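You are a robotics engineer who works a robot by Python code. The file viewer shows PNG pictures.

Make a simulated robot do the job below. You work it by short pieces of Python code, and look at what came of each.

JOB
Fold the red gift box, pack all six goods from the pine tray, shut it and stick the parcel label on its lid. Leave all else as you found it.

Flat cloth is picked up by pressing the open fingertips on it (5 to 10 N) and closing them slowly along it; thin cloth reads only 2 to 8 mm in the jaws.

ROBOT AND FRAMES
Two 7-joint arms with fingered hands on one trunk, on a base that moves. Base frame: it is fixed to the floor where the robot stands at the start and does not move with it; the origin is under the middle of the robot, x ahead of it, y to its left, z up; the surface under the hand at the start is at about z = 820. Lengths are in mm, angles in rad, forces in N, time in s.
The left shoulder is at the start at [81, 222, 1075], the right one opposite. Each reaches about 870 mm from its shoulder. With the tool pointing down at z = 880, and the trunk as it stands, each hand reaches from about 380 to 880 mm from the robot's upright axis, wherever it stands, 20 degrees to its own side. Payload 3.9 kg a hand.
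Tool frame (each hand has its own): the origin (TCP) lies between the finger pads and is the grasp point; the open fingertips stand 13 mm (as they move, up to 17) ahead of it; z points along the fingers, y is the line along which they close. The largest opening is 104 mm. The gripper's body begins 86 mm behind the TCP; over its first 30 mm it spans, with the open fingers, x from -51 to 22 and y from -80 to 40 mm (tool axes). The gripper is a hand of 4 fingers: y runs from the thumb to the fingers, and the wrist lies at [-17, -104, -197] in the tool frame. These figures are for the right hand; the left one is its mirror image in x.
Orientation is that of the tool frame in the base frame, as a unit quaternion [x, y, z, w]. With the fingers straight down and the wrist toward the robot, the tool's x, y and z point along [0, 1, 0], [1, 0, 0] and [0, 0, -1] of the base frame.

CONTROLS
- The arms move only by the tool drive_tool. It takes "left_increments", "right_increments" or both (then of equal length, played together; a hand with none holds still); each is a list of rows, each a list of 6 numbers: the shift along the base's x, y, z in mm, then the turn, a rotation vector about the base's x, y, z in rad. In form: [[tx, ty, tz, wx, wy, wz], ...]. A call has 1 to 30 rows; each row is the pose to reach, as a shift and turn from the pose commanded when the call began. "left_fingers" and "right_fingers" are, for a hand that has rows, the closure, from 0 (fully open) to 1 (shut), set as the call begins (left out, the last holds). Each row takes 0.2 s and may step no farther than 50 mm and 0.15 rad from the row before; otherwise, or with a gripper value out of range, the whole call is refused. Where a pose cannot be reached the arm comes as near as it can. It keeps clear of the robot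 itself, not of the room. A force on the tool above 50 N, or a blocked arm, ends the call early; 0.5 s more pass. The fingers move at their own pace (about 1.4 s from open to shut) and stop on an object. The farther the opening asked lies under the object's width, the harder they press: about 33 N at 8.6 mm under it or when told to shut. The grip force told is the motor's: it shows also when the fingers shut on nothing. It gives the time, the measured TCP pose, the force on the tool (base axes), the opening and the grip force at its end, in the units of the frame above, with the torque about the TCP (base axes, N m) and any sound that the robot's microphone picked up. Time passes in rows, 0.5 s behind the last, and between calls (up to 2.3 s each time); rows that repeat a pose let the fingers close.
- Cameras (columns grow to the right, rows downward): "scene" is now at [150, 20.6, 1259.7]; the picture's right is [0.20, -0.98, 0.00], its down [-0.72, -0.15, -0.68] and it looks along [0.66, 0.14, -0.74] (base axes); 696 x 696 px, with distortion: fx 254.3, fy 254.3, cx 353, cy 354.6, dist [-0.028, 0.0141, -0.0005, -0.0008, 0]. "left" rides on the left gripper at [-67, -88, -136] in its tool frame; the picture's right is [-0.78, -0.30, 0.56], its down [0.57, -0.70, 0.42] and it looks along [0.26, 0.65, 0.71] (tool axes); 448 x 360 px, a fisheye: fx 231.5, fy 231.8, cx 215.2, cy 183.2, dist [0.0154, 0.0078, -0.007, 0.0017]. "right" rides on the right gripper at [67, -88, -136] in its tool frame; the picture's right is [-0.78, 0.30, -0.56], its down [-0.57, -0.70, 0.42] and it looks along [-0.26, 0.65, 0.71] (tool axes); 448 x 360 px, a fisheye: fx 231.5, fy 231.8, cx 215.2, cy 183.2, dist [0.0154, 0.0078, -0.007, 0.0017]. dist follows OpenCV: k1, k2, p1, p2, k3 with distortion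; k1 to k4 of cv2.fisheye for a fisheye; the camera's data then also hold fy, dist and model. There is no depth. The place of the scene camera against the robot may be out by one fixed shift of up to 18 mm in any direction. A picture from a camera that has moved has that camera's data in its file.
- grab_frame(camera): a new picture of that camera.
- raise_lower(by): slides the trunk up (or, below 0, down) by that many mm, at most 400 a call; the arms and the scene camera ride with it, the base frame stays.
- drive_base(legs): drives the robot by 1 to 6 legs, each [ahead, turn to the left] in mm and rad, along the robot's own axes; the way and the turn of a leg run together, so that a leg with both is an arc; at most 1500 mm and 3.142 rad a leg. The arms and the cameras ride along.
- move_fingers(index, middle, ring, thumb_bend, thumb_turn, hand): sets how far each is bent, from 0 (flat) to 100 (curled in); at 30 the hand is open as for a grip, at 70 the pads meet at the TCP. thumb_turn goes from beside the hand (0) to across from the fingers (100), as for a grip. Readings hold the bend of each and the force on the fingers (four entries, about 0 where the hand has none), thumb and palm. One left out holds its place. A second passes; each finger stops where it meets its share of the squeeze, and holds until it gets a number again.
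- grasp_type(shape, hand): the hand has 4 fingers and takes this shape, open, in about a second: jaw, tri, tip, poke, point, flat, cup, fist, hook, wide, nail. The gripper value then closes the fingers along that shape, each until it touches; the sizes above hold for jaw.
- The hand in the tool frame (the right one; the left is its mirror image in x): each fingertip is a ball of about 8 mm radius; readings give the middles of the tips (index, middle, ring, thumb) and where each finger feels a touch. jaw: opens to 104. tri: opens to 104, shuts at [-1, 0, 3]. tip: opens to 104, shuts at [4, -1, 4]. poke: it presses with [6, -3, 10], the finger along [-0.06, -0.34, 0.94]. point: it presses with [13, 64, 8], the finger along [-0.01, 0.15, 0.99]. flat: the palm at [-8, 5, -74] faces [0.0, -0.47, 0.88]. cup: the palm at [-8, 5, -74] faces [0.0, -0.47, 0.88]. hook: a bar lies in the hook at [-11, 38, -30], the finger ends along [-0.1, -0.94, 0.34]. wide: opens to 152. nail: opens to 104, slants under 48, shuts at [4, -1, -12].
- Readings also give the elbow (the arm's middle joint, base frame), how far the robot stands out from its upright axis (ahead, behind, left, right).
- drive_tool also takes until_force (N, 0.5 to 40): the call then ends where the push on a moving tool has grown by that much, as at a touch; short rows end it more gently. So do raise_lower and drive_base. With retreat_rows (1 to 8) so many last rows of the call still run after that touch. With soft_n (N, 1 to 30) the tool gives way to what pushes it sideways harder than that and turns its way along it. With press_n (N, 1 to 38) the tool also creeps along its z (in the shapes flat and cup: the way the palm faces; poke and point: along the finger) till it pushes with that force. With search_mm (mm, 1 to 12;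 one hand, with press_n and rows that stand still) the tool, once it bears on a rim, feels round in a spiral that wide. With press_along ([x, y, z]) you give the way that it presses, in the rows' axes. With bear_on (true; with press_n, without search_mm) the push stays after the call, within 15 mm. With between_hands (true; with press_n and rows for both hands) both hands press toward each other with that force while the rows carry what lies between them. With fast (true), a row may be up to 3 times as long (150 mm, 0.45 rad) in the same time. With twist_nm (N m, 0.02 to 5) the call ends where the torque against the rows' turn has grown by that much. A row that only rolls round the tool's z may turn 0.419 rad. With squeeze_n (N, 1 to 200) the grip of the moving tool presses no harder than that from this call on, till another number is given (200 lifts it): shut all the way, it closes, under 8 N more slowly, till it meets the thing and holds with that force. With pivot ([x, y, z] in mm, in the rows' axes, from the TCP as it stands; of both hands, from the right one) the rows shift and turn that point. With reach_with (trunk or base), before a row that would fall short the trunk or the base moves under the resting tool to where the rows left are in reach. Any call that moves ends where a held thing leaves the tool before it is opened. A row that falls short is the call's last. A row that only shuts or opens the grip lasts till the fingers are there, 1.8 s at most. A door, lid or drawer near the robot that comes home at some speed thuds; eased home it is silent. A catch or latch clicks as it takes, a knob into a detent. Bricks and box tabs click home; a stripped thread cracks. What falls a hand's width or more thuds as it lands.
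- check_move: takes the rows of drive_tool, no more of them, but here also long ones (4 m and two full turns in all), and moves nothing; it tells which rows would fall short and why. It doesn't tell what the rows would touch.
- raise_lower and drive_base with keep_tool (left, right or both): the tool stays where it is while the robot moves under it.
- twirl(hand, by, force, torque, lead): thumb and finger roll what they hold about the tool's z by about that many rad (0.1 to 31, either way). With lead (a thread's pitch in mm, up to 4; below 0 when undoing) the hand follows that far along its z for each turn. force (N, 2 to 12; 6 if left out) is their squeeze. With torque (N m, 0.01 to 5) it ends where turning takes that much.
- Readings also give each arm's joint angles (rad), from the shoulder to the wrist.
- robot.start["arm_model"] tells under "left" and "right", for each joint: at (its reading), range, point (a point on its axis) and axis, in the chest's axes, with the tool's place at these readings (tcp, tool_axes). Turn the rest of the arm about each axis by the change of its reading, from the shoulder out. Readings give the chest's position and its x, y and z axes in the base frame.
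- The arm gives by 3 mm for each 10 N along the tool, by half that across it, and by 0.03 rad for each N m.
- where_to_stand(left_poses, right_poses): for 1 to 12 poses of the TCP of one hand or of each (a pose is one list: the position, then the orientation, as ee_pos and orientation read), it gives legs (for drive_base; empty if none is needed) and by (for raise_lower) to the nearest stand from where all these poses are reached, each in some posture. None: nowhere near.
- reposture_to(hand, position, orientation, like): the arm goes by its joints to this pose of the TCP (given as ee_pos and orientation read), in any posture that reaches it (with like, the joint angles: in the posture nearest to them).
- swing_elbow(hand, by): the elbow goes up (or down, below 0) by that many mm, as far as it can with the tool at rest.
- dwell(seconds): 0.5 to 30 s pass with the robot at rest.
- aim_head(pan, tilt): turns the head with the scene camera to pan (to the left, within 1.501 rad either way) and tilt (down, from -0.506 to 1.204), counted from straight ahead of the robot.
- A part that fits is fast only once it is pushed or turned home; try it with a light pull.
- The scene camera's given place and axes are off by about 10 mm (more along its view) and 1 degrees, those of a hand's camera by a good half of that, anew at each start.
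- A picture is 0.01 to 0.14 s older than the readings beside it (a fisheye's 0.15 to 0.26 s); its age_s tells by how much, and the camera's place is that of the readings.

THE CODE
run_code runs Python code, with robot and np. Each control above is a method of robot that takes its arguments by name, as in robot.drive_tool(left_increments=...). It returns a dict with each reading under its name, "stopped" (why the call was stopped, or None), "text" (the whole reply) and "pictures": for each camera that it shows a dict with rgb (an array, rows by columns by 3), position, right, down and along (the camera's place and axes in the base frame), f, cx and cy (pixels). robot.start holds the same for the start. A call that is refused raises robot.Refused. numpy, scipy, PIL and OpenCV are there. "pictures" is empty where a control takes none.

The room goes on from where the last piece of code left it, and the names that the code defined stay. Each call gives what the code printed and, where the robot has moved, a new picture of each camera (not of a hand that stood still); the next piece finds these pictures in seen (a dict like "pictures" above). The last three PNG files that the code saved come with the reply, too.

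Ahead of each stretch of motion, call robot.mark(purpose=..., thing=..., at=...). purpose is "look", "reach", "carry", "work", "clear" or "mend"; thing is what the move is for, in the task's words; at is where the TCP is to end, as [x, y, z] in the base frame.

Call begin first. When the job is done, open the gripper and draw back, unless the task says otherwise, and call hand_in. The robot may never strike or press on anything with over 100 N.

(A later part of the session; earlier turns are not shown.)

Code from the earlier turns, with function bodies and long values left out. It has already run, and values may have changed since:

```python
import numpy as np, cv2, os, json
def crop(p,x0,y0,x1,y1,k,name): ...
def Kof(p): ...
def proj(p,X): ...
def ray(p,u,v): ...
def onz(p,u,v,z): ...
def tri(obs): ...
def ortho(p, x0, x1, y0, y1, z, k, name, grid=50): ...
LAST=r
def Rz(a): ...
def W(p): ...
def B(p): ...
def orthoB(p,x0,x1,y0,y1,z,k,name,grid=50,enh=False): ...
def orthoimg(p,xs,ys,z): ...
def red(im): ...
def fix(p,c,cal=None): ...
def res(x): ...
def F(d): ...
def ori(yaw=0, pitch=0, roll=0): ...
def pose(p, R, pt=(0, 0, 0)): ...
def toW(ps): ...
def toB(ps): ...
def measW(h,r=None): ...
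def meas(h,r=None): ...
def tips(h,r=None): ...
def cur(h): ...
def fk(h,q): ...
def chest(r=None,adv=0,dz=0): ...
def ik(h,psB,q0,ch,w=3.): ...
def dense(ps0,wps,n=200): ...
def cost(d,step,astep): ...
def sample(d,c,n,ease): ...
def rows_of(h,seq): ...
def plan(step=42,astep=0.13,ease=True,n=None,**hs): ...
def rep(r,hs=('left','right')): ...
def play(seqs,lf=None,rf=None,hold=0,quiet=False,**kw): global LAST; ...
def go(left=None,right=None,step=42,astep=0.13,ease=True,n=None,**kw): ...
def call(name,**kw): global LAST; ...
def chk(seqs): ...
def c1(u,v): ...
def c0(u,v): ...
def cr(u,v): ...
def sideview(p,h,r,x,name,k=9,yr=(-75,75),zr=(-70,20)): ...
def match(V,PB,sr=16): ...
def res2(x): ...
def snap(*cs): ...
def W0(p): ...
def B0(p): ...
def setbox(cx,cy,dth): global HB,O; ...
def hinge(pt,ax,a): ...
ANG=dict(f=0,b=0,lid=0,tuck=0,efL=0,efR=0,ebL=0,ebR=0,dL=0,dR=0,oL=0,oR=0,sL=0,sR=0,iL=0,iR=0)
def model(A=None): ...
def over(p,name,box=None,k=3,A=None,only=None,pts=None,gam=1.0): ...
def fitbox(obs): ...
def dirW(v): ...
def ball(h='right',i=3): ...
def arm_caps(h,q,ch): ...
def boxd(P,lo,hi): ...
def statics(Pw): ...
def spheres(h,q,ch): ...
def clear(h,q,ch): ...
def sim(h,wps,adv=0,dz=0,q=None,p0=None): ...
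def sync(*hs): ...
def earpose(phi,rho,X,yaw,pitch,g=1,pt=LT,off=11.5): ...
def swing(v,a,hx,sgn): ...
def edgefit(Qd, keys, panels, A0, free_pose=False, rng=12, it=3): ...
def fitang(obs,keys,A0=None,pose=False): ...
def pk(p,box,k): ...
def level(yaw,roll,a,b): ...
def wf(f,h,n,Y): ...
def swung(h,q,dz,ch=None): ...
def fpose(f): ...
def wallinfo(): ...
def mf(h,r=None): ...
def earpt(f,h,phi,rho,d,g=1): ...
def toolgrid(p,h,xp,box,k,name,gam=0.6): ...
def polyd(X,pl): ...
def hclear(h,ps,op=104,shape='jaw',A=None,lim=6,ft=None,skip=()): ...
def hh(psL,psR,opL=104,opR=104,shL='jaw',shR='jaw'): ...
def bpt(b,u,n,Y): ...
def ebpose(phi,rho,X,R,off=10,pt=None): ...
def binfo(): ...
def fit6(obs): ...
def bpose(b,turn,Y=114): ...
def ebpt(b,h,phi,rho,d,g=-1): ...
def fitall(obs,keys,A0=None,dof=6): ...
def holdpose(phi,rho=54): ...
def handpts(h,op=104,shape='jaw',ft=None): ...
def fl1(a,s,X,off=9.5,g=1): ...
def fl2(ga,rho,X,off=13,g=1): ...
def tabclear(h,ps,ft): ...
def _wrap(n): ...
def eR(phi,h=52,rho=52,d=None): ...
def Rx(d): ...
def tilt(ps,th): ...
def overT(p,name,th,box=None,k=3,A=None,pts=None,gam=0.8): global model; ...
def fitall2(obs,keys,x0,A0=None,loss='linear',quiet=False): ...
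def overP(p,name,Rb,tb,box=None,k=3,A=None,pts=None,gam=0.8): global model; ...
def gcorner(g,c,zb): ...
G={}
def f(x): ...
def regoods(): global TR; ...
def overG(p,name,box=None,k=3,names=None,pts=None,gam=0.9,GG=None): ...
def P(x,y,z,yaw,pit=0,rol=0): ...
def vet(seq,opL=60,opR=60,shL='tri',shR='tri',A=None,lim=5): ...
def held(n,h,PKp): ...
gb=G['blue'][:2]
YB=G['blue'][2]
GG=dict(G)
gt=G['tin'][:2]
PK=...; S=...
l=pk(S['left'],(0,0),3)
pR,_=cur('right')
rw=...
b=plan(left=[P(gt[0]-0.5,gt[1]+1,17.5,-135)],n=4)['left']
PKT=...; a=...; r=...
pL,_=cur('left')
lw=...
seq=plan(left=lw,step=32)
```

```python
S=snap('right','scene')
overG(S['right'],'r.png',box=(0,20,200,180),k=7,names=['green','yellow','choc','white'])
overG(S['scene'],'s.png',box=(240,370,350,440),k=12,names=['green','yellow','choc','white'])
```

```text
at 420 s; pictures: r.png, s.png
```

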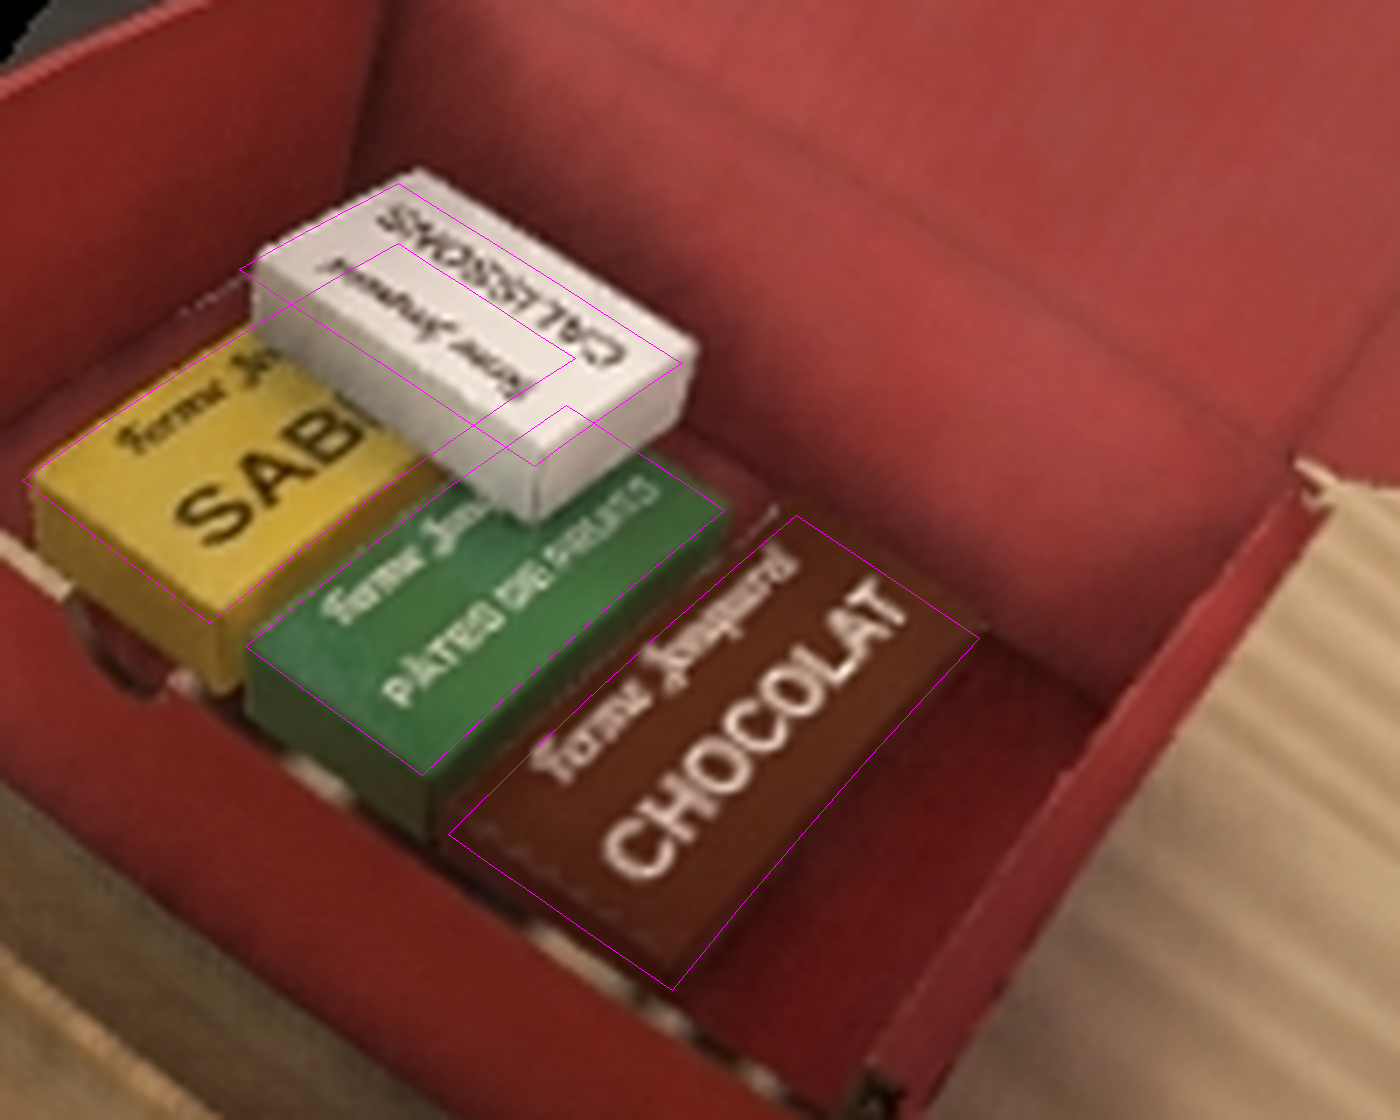

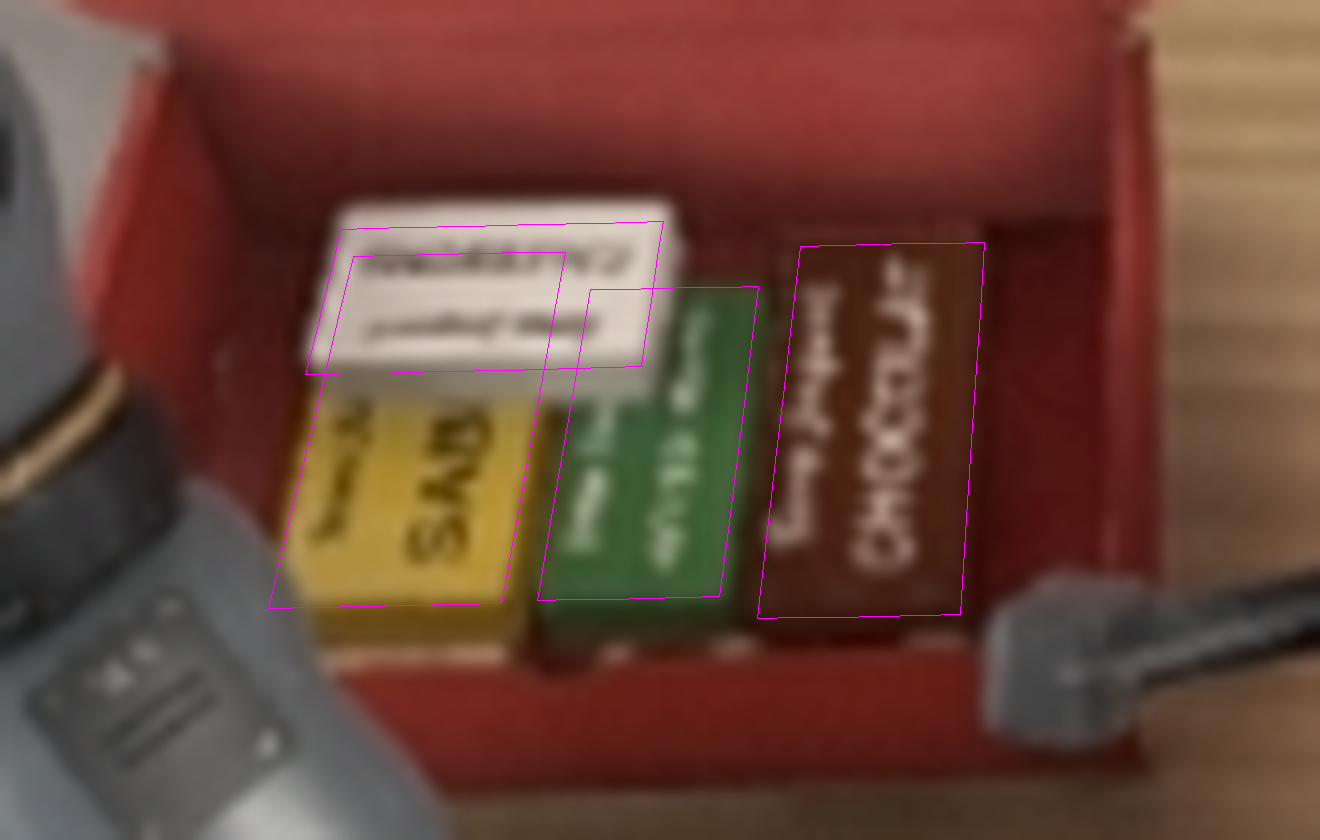

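```python
G['white'][0]=31; G['choc'][:2]=[12,-53.5]
robot.mark(purpose='carry',thing='PÂTÉ tin (onto the SABLÉS in the red gift box)',at=[float(v) for v in W([-21,49,40])])
lw=[P(pL[0],pL[1],60,-135),P(pL[0]+12,pL[1],105,-128),P(-70,48,118,-104),P(-23,49,100,-91),P(-21,49,70,-90),P(-21,49,39,-90)]
r=go(left=lw,step=32); print(tips('left'))
S=snap('left','right')
GG=dict(G); GG['tin']=held('tin','left',PKT); print(GG['tin'])
overG(S['right'],'r.png',box=(0,20,200,180),k=7,names=['green','yellow','choc','white','tin'],GG=GG)
```

```text
left_touch [[-7.9, 24.7, 4.1], [10.0, 27.7, 4.5], None, [1.4, -27.2, 3.1]]
   right_touch [[10.5, 41.0, 4.1], [-11.5, 40.2, 4.1], None, [2.2, -38.8, 2.5]]
   left joints allow a turn about the tool's z of [6.283, -1.047]
t=423.2 left: tcp [-22.7  46.6  42.2] dev [-1.7 -2.4  3.2] F [-0.   0.5 -0.9] w 43.2 ff [11.5, 12.0, 0.0, 0.0, 23.2, 0.0] elb [-331.4  240.7  312.4]
[[-32.2  16.7  37.9]
 [-11.7  14.8  38.5]
 [  7.   51.6 106.7]
 [-21.4  79.6  39.5]]
[-23.3  47.2  44.2  55.5  55.5  50.    5. ]
at 423 s; pictures: scene, left, r.png
```

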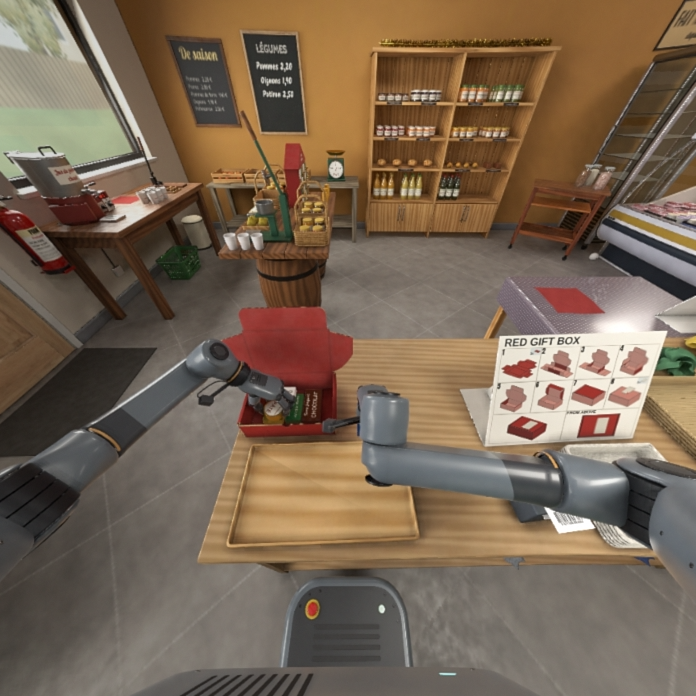

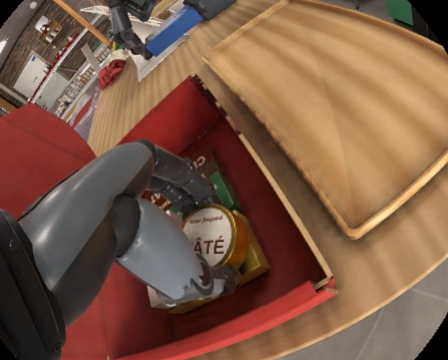

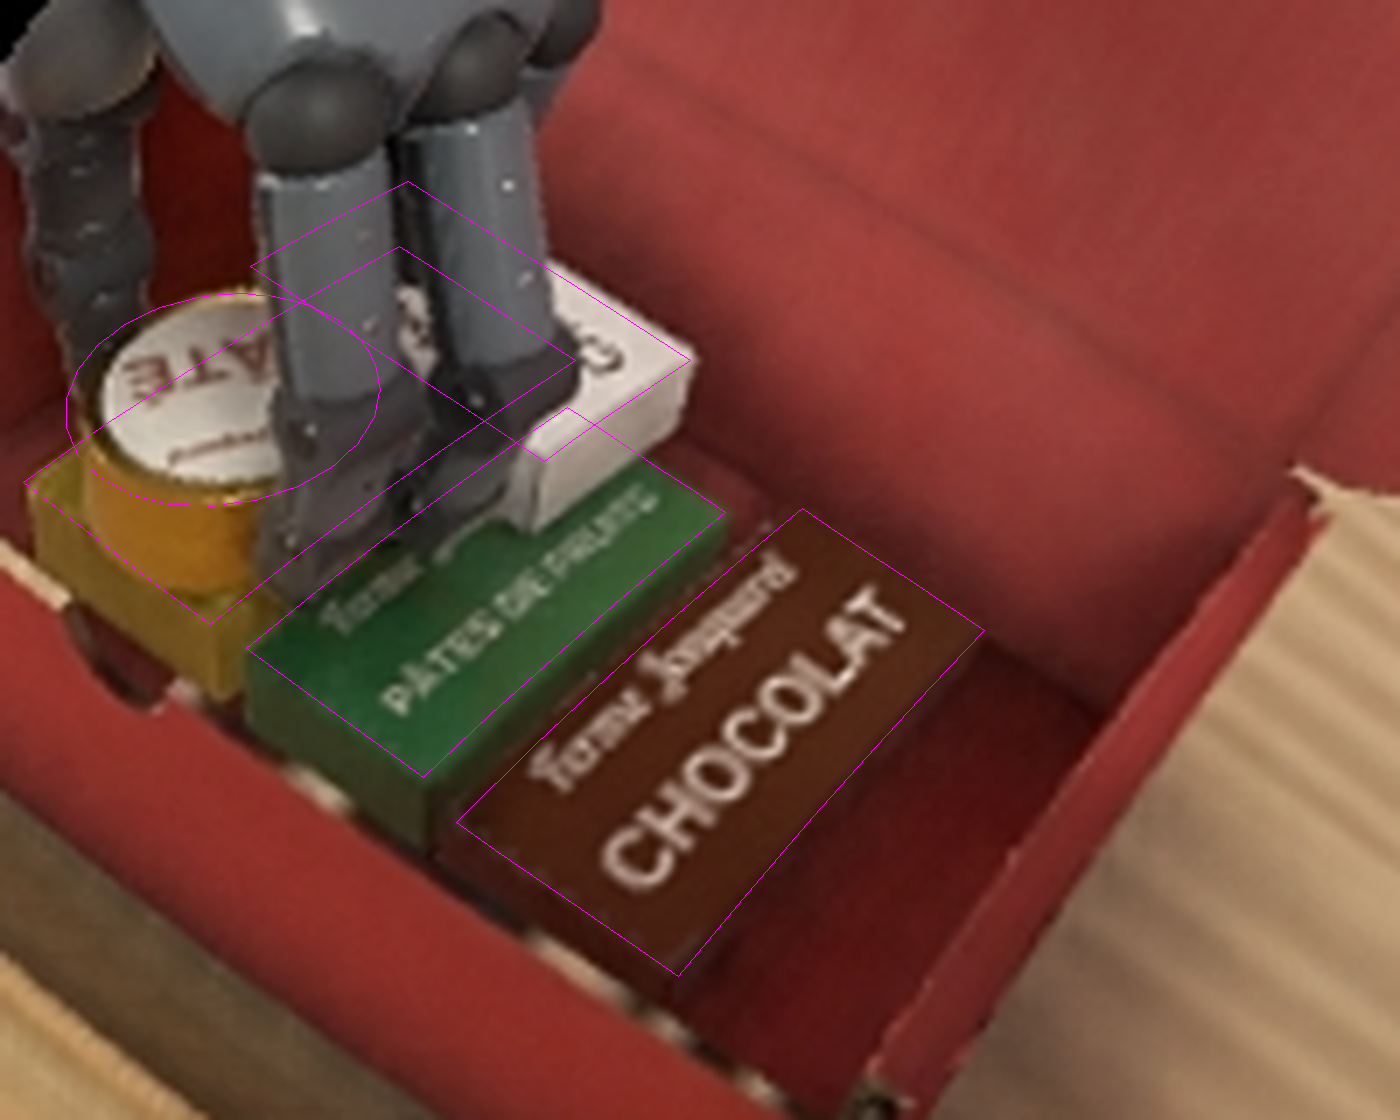

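```python
p,R=cur('left')
r=play({'left':[(p+[1,1,-2.5],R),(p+[1,1,-5],R)]},until_force=2.5); print(mf('left'))
G['tin']=held('tin','left',PKT); print(G['tin'])
p,R=cur('left')
lw=[(p+[0,0,35],R),P(-20,56,110,-90),P(-10,130,175,-88),P(0,175,235,-85)]
rw=[P(-50,-130,120,-1,1),P(2,-58,106,0,1),P(6,-53.5,75,0,1),P(6,-53.5,27.5,0,1)]
a=plan(left=lw,step=40)['left']; b=plan(right=rw,step=32)['right']; D=3; N=max(len(a),len(b)+D)
seq={'left':[cur('left')]*2+a+[a[-1]]*(N-len(a)),'right':[cur('right')]*(2+D)+b+[b[-1]]*(N-len(b)-D)}
vet(seq,66,76)
robot.mark(purpose='carry',thing='CARAMELS box (onto the CHOCOLAT in the red gift box)',at=[float(v) for v in W([6,-53.5,27.5])])
r=play(seq,lf=0.4); print(tips('right'))
S=snap()
G['blue']=held('blue','right',PK); print(G['blue'])
overG(S['left'],'l.png',k=3)
overG(S['right'],'r.png',k=3)
```

```text
STOPPED: stopped in row 2 (left hand): the force on the tool changed by as much as was asked; the commanded pose now lies on the row's line, as far along as the tool got
   left_touch [[-8.5, 25.6, 4.5], [9.3, 26.4, 4.1], None, [-0.3, -27.1, 3.1]]
   right_touch [[11.0, 40.4, 3.8], [-10.6, 39.8, 4.4], None, [1.3, -38.7, 3.1]]
   left joints allow a turn about the tool's z of [6.283, -1.047]
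   stopped in row 2 (left hand) the force on the tool changed by as much as was asked; the commanded pose now lies on the row's line, as far along as the tool got
t=424.3 left: tcp [-20.1  48.7  39.8] dev [0. 0. 0.] F [-0.1 -0.7 -0.3] w 43.1 ff [11.9, 12.2, 0.0, 0.1, 23.6, 0.1] elb [-325.5  237.9  308.9]
[-0.1 -0.7 -0.3]
[-20.6  49.3  44.2  55.5  55.5  47.6   5. ]
rows 15 hand-hand (115, 'idx2', 'cam', 11)
   right_touch [[10.9, 40.7, 4.2], [-11.7, 40.2, 4.4], None, [-0.5, -40.3, 4.2]]
   left joints allow a turn about the tool's z of [4.887, -1.047]
   right joints allow a turn about the tool's z of [0.698, -1.047]
t=428.7 left: tcp [ -0.7 174.9 235.1] dev [-0.7 -0.1  0.1] F [-0.8 -0.4 -0.6] w 62.9 ff [0.1, 0.0, 0.1, 0.0, 0.1, 0.1] elb [-335.4  304.4  398.8]
t=428.7 right: tcp [  6.9 -52.8  29.3] dev [0.9 0.7 1.8] F [ 0.9 -2.   7.3] w 73.8 ff [10.6, 12.2, 0.0, 0.1, 23.0, 0.1] elb [-279.5 -356.8  303.2]
[[ 52.  -41.7  26.5]
 [ 51.9 -63.1  26.4]
 [  1.3 -82.5  92.8]
 [-38.4 -53.2  26.2]]
[  5.3 -55.5  -0.5  79.1  50.4  34.9   5.5]
at 429 s; pictures: scene, right, left, l.png, r.png
```

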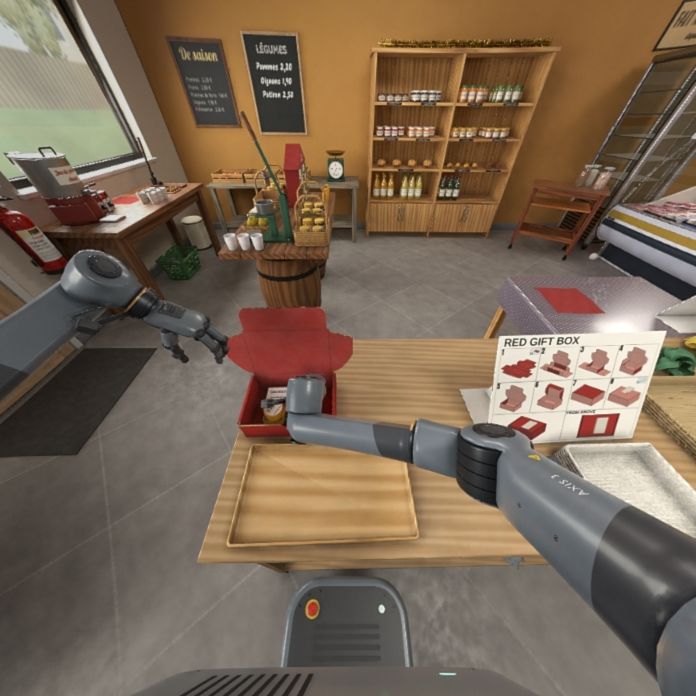

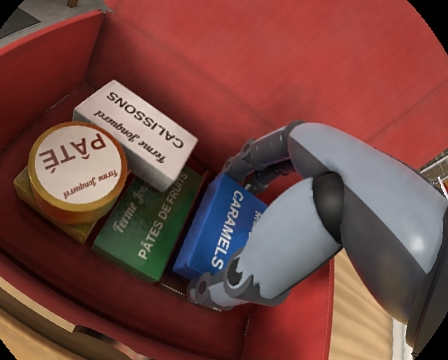

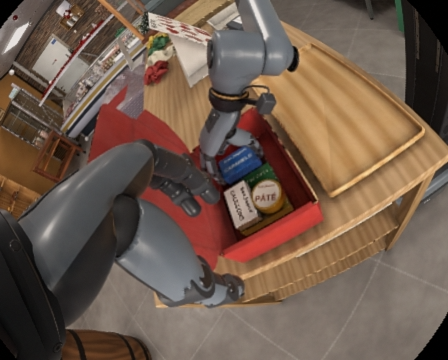

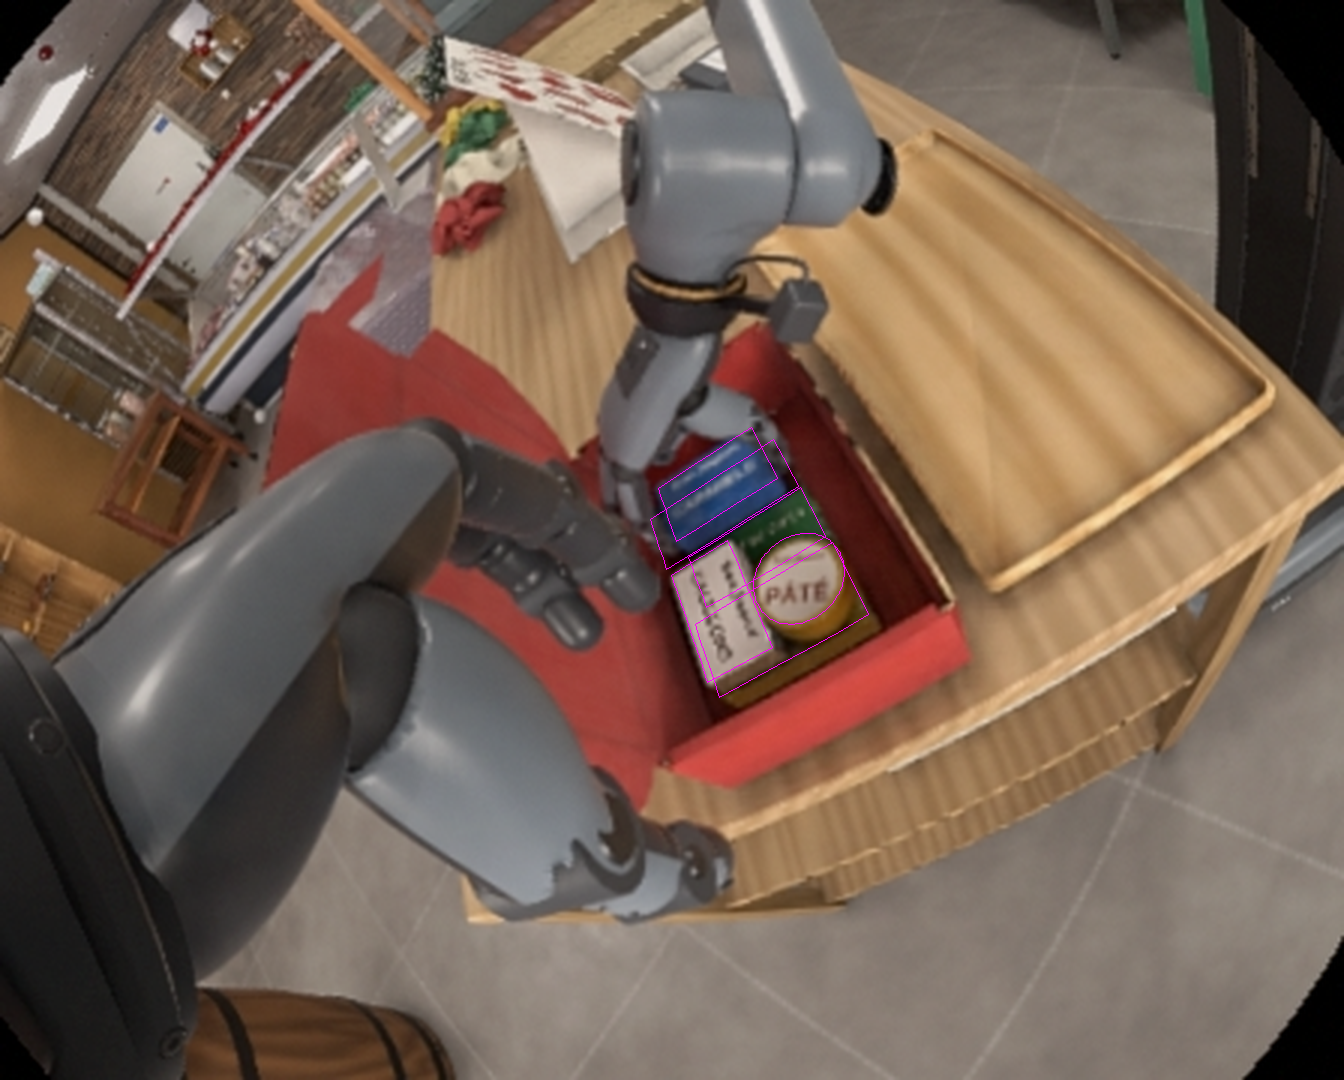

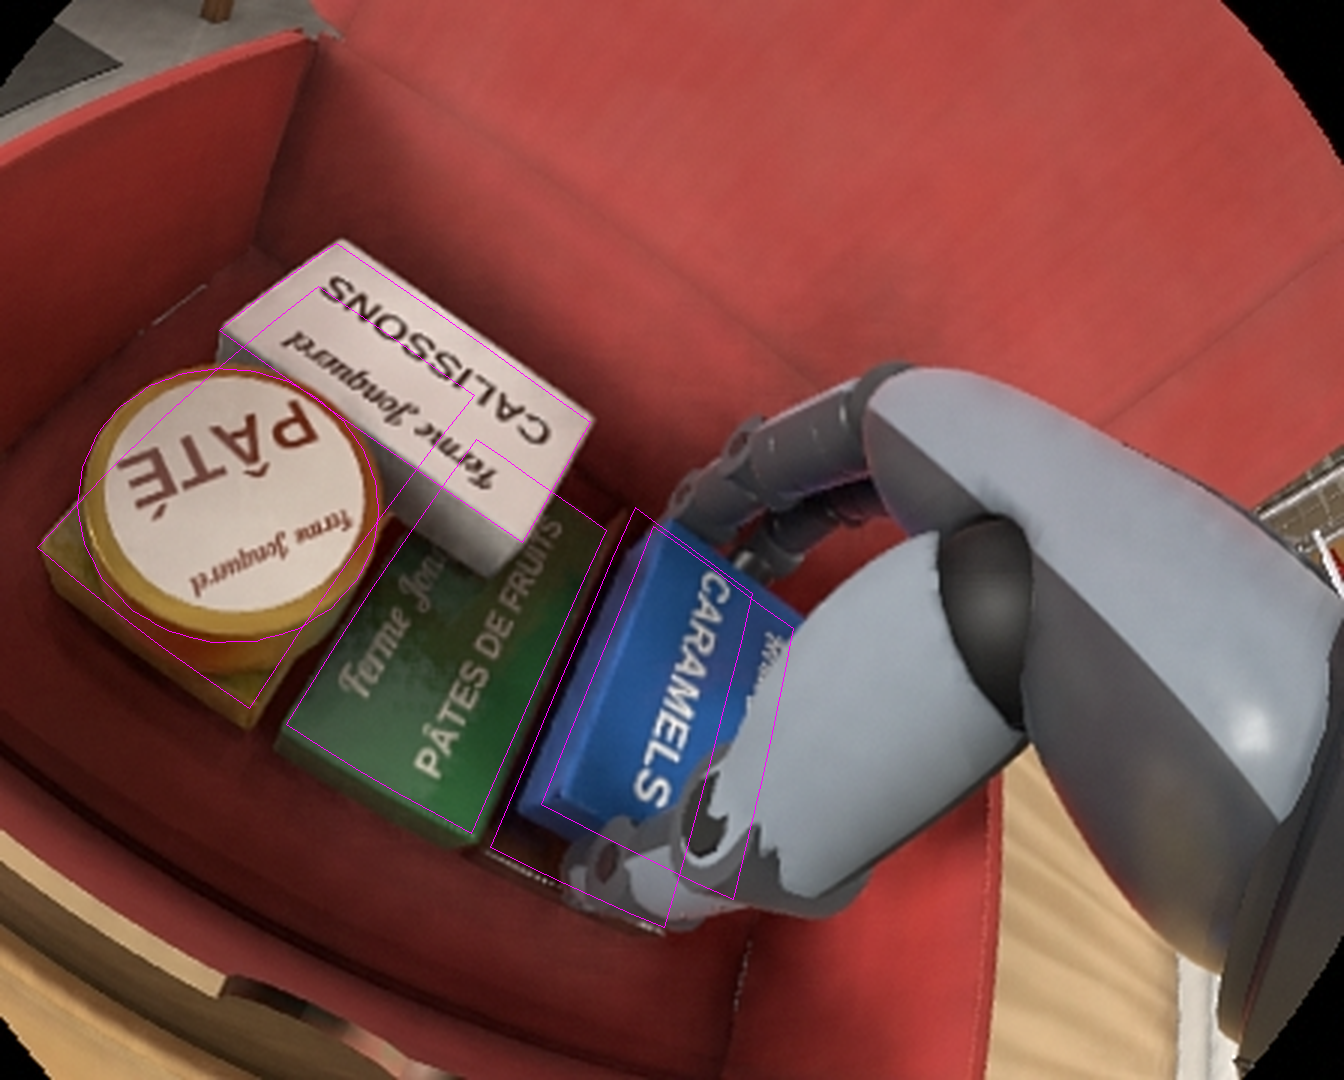

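```python
def hinge_pt(b=None):
    t=np.radians(ANG['b'] if b is None else b); return np.array([80+74*np.cos(t),0,2+74*np.sin(t)])
def lidpt(L,u,n,Y,b=None):
    t=np.radians(L); return hinge_pt(b)+np.array([u*np.cos(t)-n*np.sin(t),Y,u*np.sin(t)+n*np.cos(t)])
def dustpt(L,u,ph,w,d,g,b=None):
    t=np.radians(ph); return lidpt(L,u,w*np.sin(t)-d*np.cos(t),g*(113+w*np.cos(t)+d*np.sin(t)),b)
def tuckpt(L,ta,w,d,Y,b=None):
    t=np.radians(ta); return lidpt(L,154+w*np.cos(t)+d*np.sin(t),w*np.sin(t)-d*np.cos(t),Y,b)
sup=P(25,-139,176,0,0,0)
rw=[P(6,-53.5,70,0,1),P(6,-62,108,0,1),P(12,-120,155,0),P(18,-137,174,0),sup]
seq=plan(right=rw,step=36); seq['right']=[P(6,-53.5,29.5,0,1)]*2+seq['right']; vet(seq,63,92); sim('right',rw)
robot.mark(purpose='reach',thing='lid of the red gift box (steady it from the front)',at=[float(v) for v in W(sup[0])])
r=play(seq,rf=0.115)
r=call('grasp_type',shape='point',hand='left'); rep(r); print(LAST['left_fingertips'],LAST['left_bend'],tips('right'))
S=snap()
over(S['scene'],'s.png',box=(100,230,420,450),k=4,pts=list(tips('left'))+list(tips('right')),gam=0.8)
over(S['right'],'r.png',k=3,pts=list(tips('left')),gam=0.8)
over(S['left'],'l.png',k=3,pts=list(tips('left'))+list(tips('right')),gam=0.8)
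```

```text
8 right [  25. -139.  176.] {'idx2-dR': 3, 'idx3-dR': 3, 'mid2-dR': 3, 'mid3-dR': 3}
rows 9 hand-hand (116, 'idx2', 'cam', 3)
right [  6.  -53.5  70. ] err 0.0/0.0 q [0.89, 0.21, -1.32, 1.32, 0.25, -1.22, 1.45] elb0 [-313.6 -197.5  313.2] {}
right [  6. -62. 108.] err 0.0/0.0 q [0.91, 0.27, -1.27, 1.45, 0.28, -1.3, 1.41] elb0 [-306.2 -212.4  322.4] {}
right [  12. -120.  155.] err 0.0/0.0 q [0.9, 0.45, -1.17, 1.66, 0.37, -1.37, 1.32] elb0 [-302.9 -265.3  336.6] {}
right [  18. -137.  174.] err 0.0/0.0 q [0.91, 0.5, -1.14, 1.71, 0.41, -1.39, 1.29] elb0 [-301.4 -278.3  344.2] {}
right [  25. -139.  176.] err 0.0/0.0 q [0.92, 0.5, -1.13, 1.69, 0.42, -1.38, 1.28] elb0 [-299.6 -277.1  346.6] {}
   right joints allow a turn about the tool's z of [1.745, -2.269]
t=430.9 right: tcp [  26.2 -138.   176.1] dev [1.2 1.  0.1] F [ 0.1 -0.7 -0.1] w 92.7 ff [0.0, 0.0, 0.0, 0.0, 0.0, 0.0] elb [-268.1 -451.2  347.4]
t=432.5 left: tcp [ -0.3 175.3 234.6] dev [-0.3  0.3 -0.4] F [-1.3 -0.2 -0.5] w 0.1 ff [0.0, 0.0, 0.0, 0.1, 0.1, 0.0] elb [-333.8  306.7  401. ]
t=432.5 right: tcp [  25.8 -137.7  176.4] dev [0.8 1.3 0.4] F [-0.8 -0.3 -0.7] w 92.7 ff [0.0, 0.0, 0.0, 0.0, 0.0, 0.0] elb [-264.2 -452.8  345.4]
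[[-12.5, 64.8, -1.4], [11.2, -8.1, -51.5], [29.7, -10.8, -56.7], [-21.1, 31.9, -25.9]] [28.0, 96.0, 97.0, 95.0, 83.0] [[  79.  -126.4  171.6]
 [  80.7 -148.5  172. ]
 [  18.7 -168.3  230.7]
 [ -29.6 -138.4  172.8]]
at 432 s; pictures: scene, right, left, s.png, r.png, l.png
```

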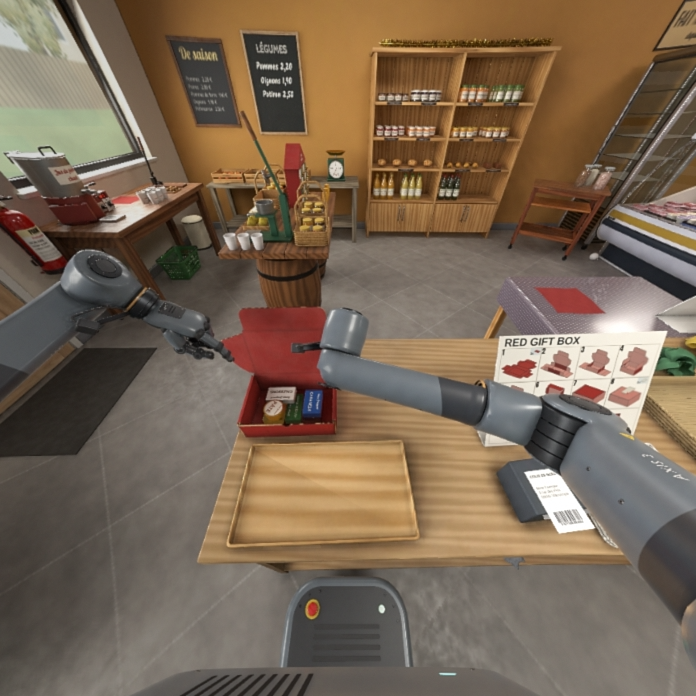

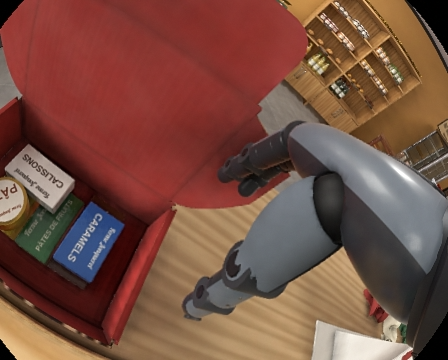

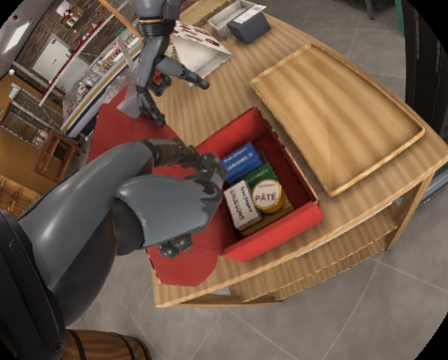

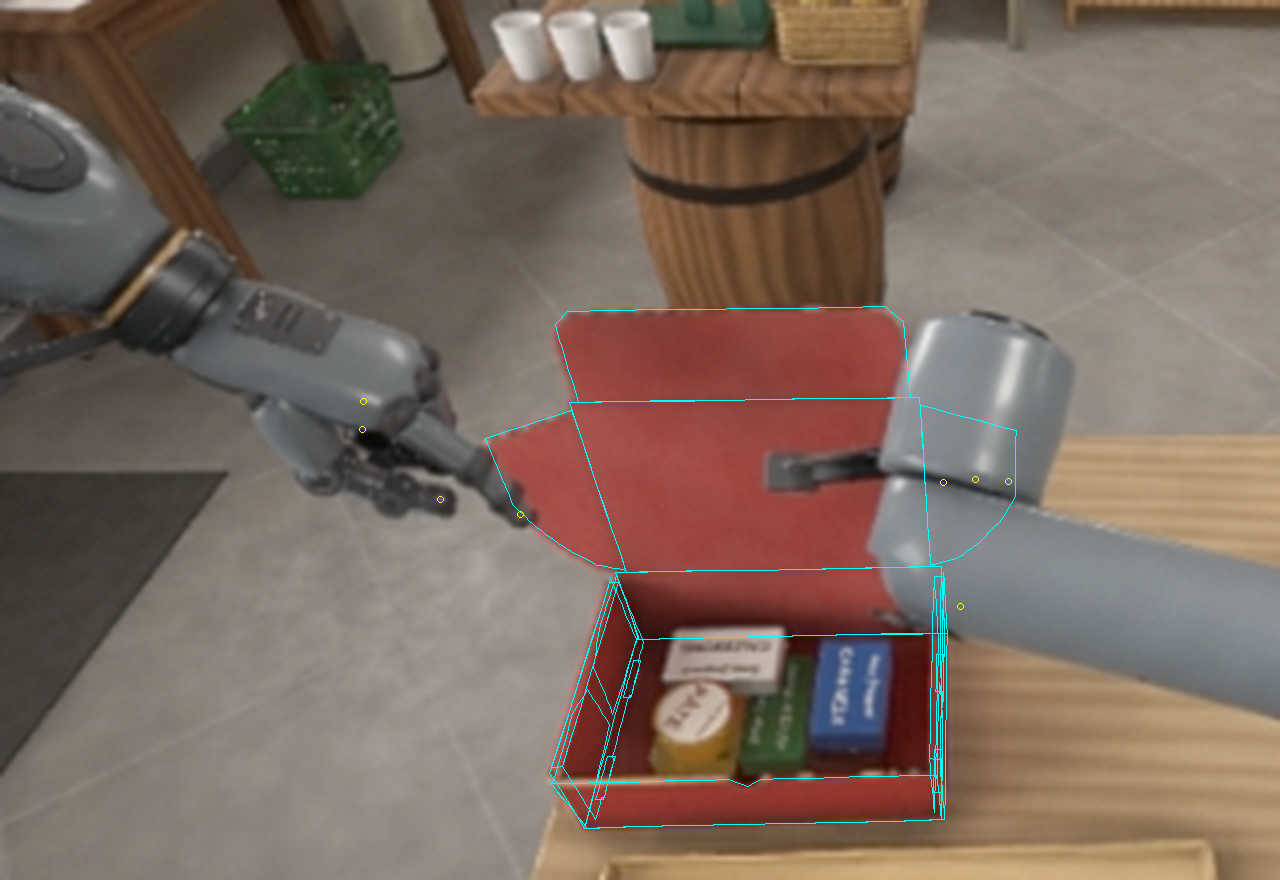

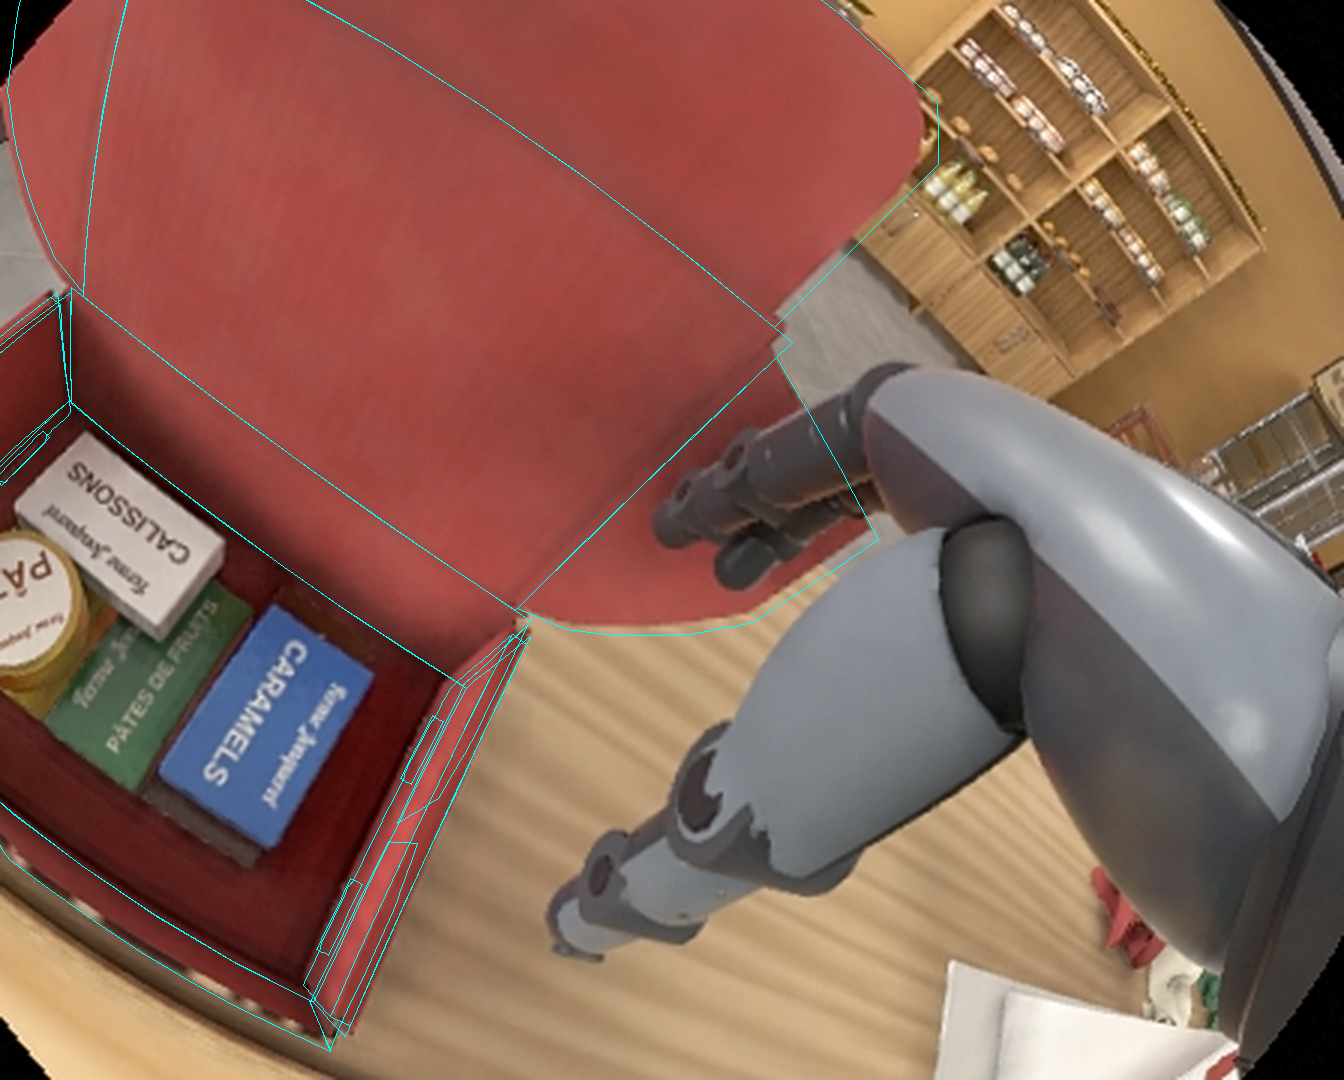

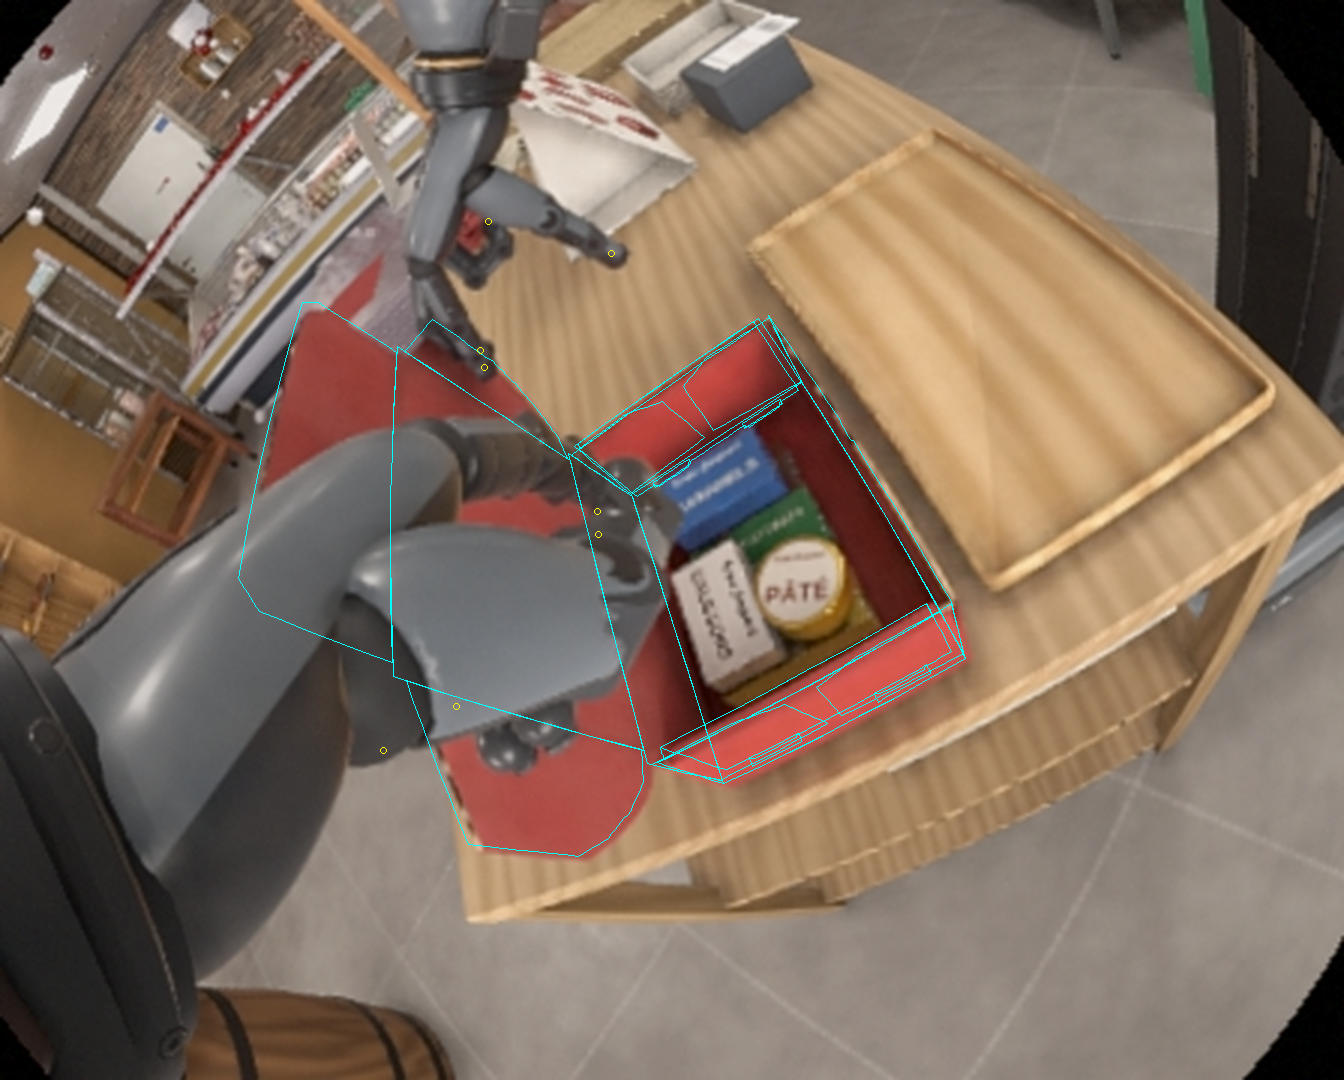

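```python
_hp=handpts if '_hp' not in globals() else _hp
def handpts(h,op=104,shape='jaw',ft=None):
    if shape!='point': return _hp(h,op,shape,ft)
    m=1 if h=='right' else -1
    out=[s for s in _hp(h,113.5,'tip',None) if not s[0].startswith('th')]
    pts=[(0,-23,-85),(10,-22,-47),(17,8,-29),(21,32,-26)]; rs=[16,12,9.5,8]
    for i in range(3):
        for t in np.linspace(0,1,4): out.append(('th%d'%(i+1),(np.array(pts[i])*(1-t)+np.array(pts[i+1])*t)*[m,1,1],rs[i]*(1-t)+rs[i+1]*t))
    return out
LI=np.array([-12.5,64.8,-1.4]); L0=ANG['b']
def tk(ta,L=L0,w=50,d=10.5,Y=72):
    t=max(ta,0)/112; return pose(tuckpt(L,ta,w,d,Y),ori(-84+22*t,5+17*t,-4+0*t),LI)
for ta in (-18,0,20,40,60,80,100,112):
    ps=tk(ta); print(ta,ps[0].round(),hclear('left',ps,shape='point',A={'tuck':max(ta,0)},lim=8),hh(ps,cur('right'),104,92,'point','tri'))
def dl(ph,L=L0,u=100,w=46,d=10.5,yaw=None,pit=12,rol=0):
    t=max(ph,0)/100; return pose(dustpt(L,u,ph,w,d,1),ori(-105+15*t if yaw is None else yaw,pit+8*t,rol),LI)
for ph in (-18,0,20,40,60,80,100):
    ps=dl(ph); print(ph,ps[0].round(),hclear('left',ps,shape='point',A={'tuck':60,'dL':max(ph,0)},lim=8))
q=sim('left',[tk(t) for t in (-18,40,112)]+[dl(p) for p in (-18,40,100)])
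```

```text
-18 [134. 137. 263.] {'th3-tuck': 5} (195, 'idxT', 'palm')
0 [119. 137. 270.] {'idx1-tuck': 5, 'idx2-tuck': 0, 'idx3-tuck': 0, 'idxT-tuck': 1, 'th3-tuck': 1} (191, 'idxT', 'palm')
20 [ 97. 137. 269.] {'idx2-tuck': 5, 'idx3-tuck': 2, 'idxT-tuck': 0, 'th3-tuck': 2} (186, 'idxT', 'palm')
40 [ 75. 136. 261.] {'idx3-tuck': 4, 'idxT-tuck': -1, 'th3-tuck': 5} (180, 'idx2', 'cam')
60 [ 56. 135. 248.] {'idx3-tuck': 5, 'idxT-tuck': -1} (172, 'idx2', 'cam')
80 [ 41. 133. 231.] {'idx3-tuck': 6, 'idxT-tuck': -1} (169, 'idx2', 'cam')
100 [ 32. 131. 211.] {'idx3-tuck': 6, 'idxT-tuck': -1} (171, 'idx2', 'cam')
112 [ 30. 130. 198.] {'idx3-tuck': 6, 'idxT-tuck': -1} (175, 'idx2', 'cam')
-18 [147. 211. 158.] {}
0 [134. 217. 160.] {'idx1-dL': 0, 'idx2-dL': 0, 'idx3-dL': 0, 'idxT-dL': 1}
20 [114. 219. 159.] {'idx1-dL': 4, 'idx2-dL': 1, 'idx3-dL': 1, 'idxT-dL': 1}
40 [ 95. 214. 159.] {'idx2-dL': 2, 'idx3-dL': 1, 'idxT-dL': 1}
60 [ 79. 205. 158.] {'idx2-dL': 3, 'idx3-dL': 2, 'idxT-dL': 1}
80 [ 67. 192. 157.] {'idx2-dL': 4, 'idx3-dL': 2, 'idxT-dL': 1}
100 [ 60. 176. 156.] {'idx2-dL': 4, 'idx3-dL': 3, 'idxT-dL': 1}
left [133.7 137.3 263.3] err 18.2/18.2 q [1.32, 0.7, -1.72, 0.15, -0.35, 1.55, 1.34] elb0 [-292.   347.3  458.2] {}
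left [ 75.3 136.2 261.5] err 0.1/0.1 q [1.24, 1.13, -1.58, 0.86, -0.37, 1.25, 1.5] elb0 [-359.7  446.1  490.5] {}
left [ 30.  129.6 198.1] err 0.0/0.1 q [0.89, 1.36, -1.41, 1.34, -0.13, 0.8, 1.36] elb0 [-438.7  496.3  468.8] {}
left [147.3 211.2 158.5] err 77.2/77.2 q [1.25, 0.74, -2.55, 0.26, 0.47, 1.48, 0.76] elb0 [-313.8  377.2  430.8] {}
left [ 95.5 214.4 158.9] err 43.9/60.5 q [1.2, 0.78, -2.55, 0.27, 0.55, 1.59, 0.8] elb0 [-323.9  389.1  422.7] {}
left [ 60.4 175.8 155.9] err 6.0/25.1 q [1.16, 0.75, -2.55, 0.29, 0.69, 1.63, 0.88] elb0 [-327.2  386.1  408. ] {}
at 432 s; pictures: none, as the robot has not moved
```

```python
print(ANG, L0)
p=snap('scene','left','right')
```

```text
{'f': np.float64(84.82629785327939), 'b': np.float64(85.10979140901786), 'lid': 0, 'tuck': 0, 'efL': 90, 'efR': 90, 'ebL': 90, 'ebR': 90, 'dL': 0, 'dR': 0, 'oL': 90, 'oR': 90, 'sL': 85, 'sR': 85, 'iL': 95, 'iR': 95} 85.10979140901786
at 432 s; pictures: none, as the robot has not moved
```

```python
over(p['scene'],'s.png',(100,100,600,600),2,only=['lid','tuck','dL','dR','f','b','sL','sR'])
over(p['right'],'r.png',None,2,only=['lid','tuck','dL','dR','f','b','sL','sR'])
over(p['left'],'l.png',None,2,only=['lid','tuck','dL','dR','f','b','sL','sR'])
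for L in (85,70,55,40,25,10,0):
    print(L, lidpt(L,0,0,0), lidpt(L,154,0,0))
```

```text
85 [86.3  0.  75.7] [ 99.7   0.  229.1]
70 [86.3  0.  75.7] [139.    0.  220.4]
55 [86.3  0.  75.7] [174.6   0.  201.9]
40 [86.3  0.  75.7] [204.3   0.  174.7]
25 [86.3  0.  75.7] [225.9   0.  140.8]
10 [86.3  0.  75.7] [238.    0.  102.5]
0 [86.3  0.  75.7] [240.3   0.   75.7]
at 432 s; pictures: s.png, r.png, l.png
```

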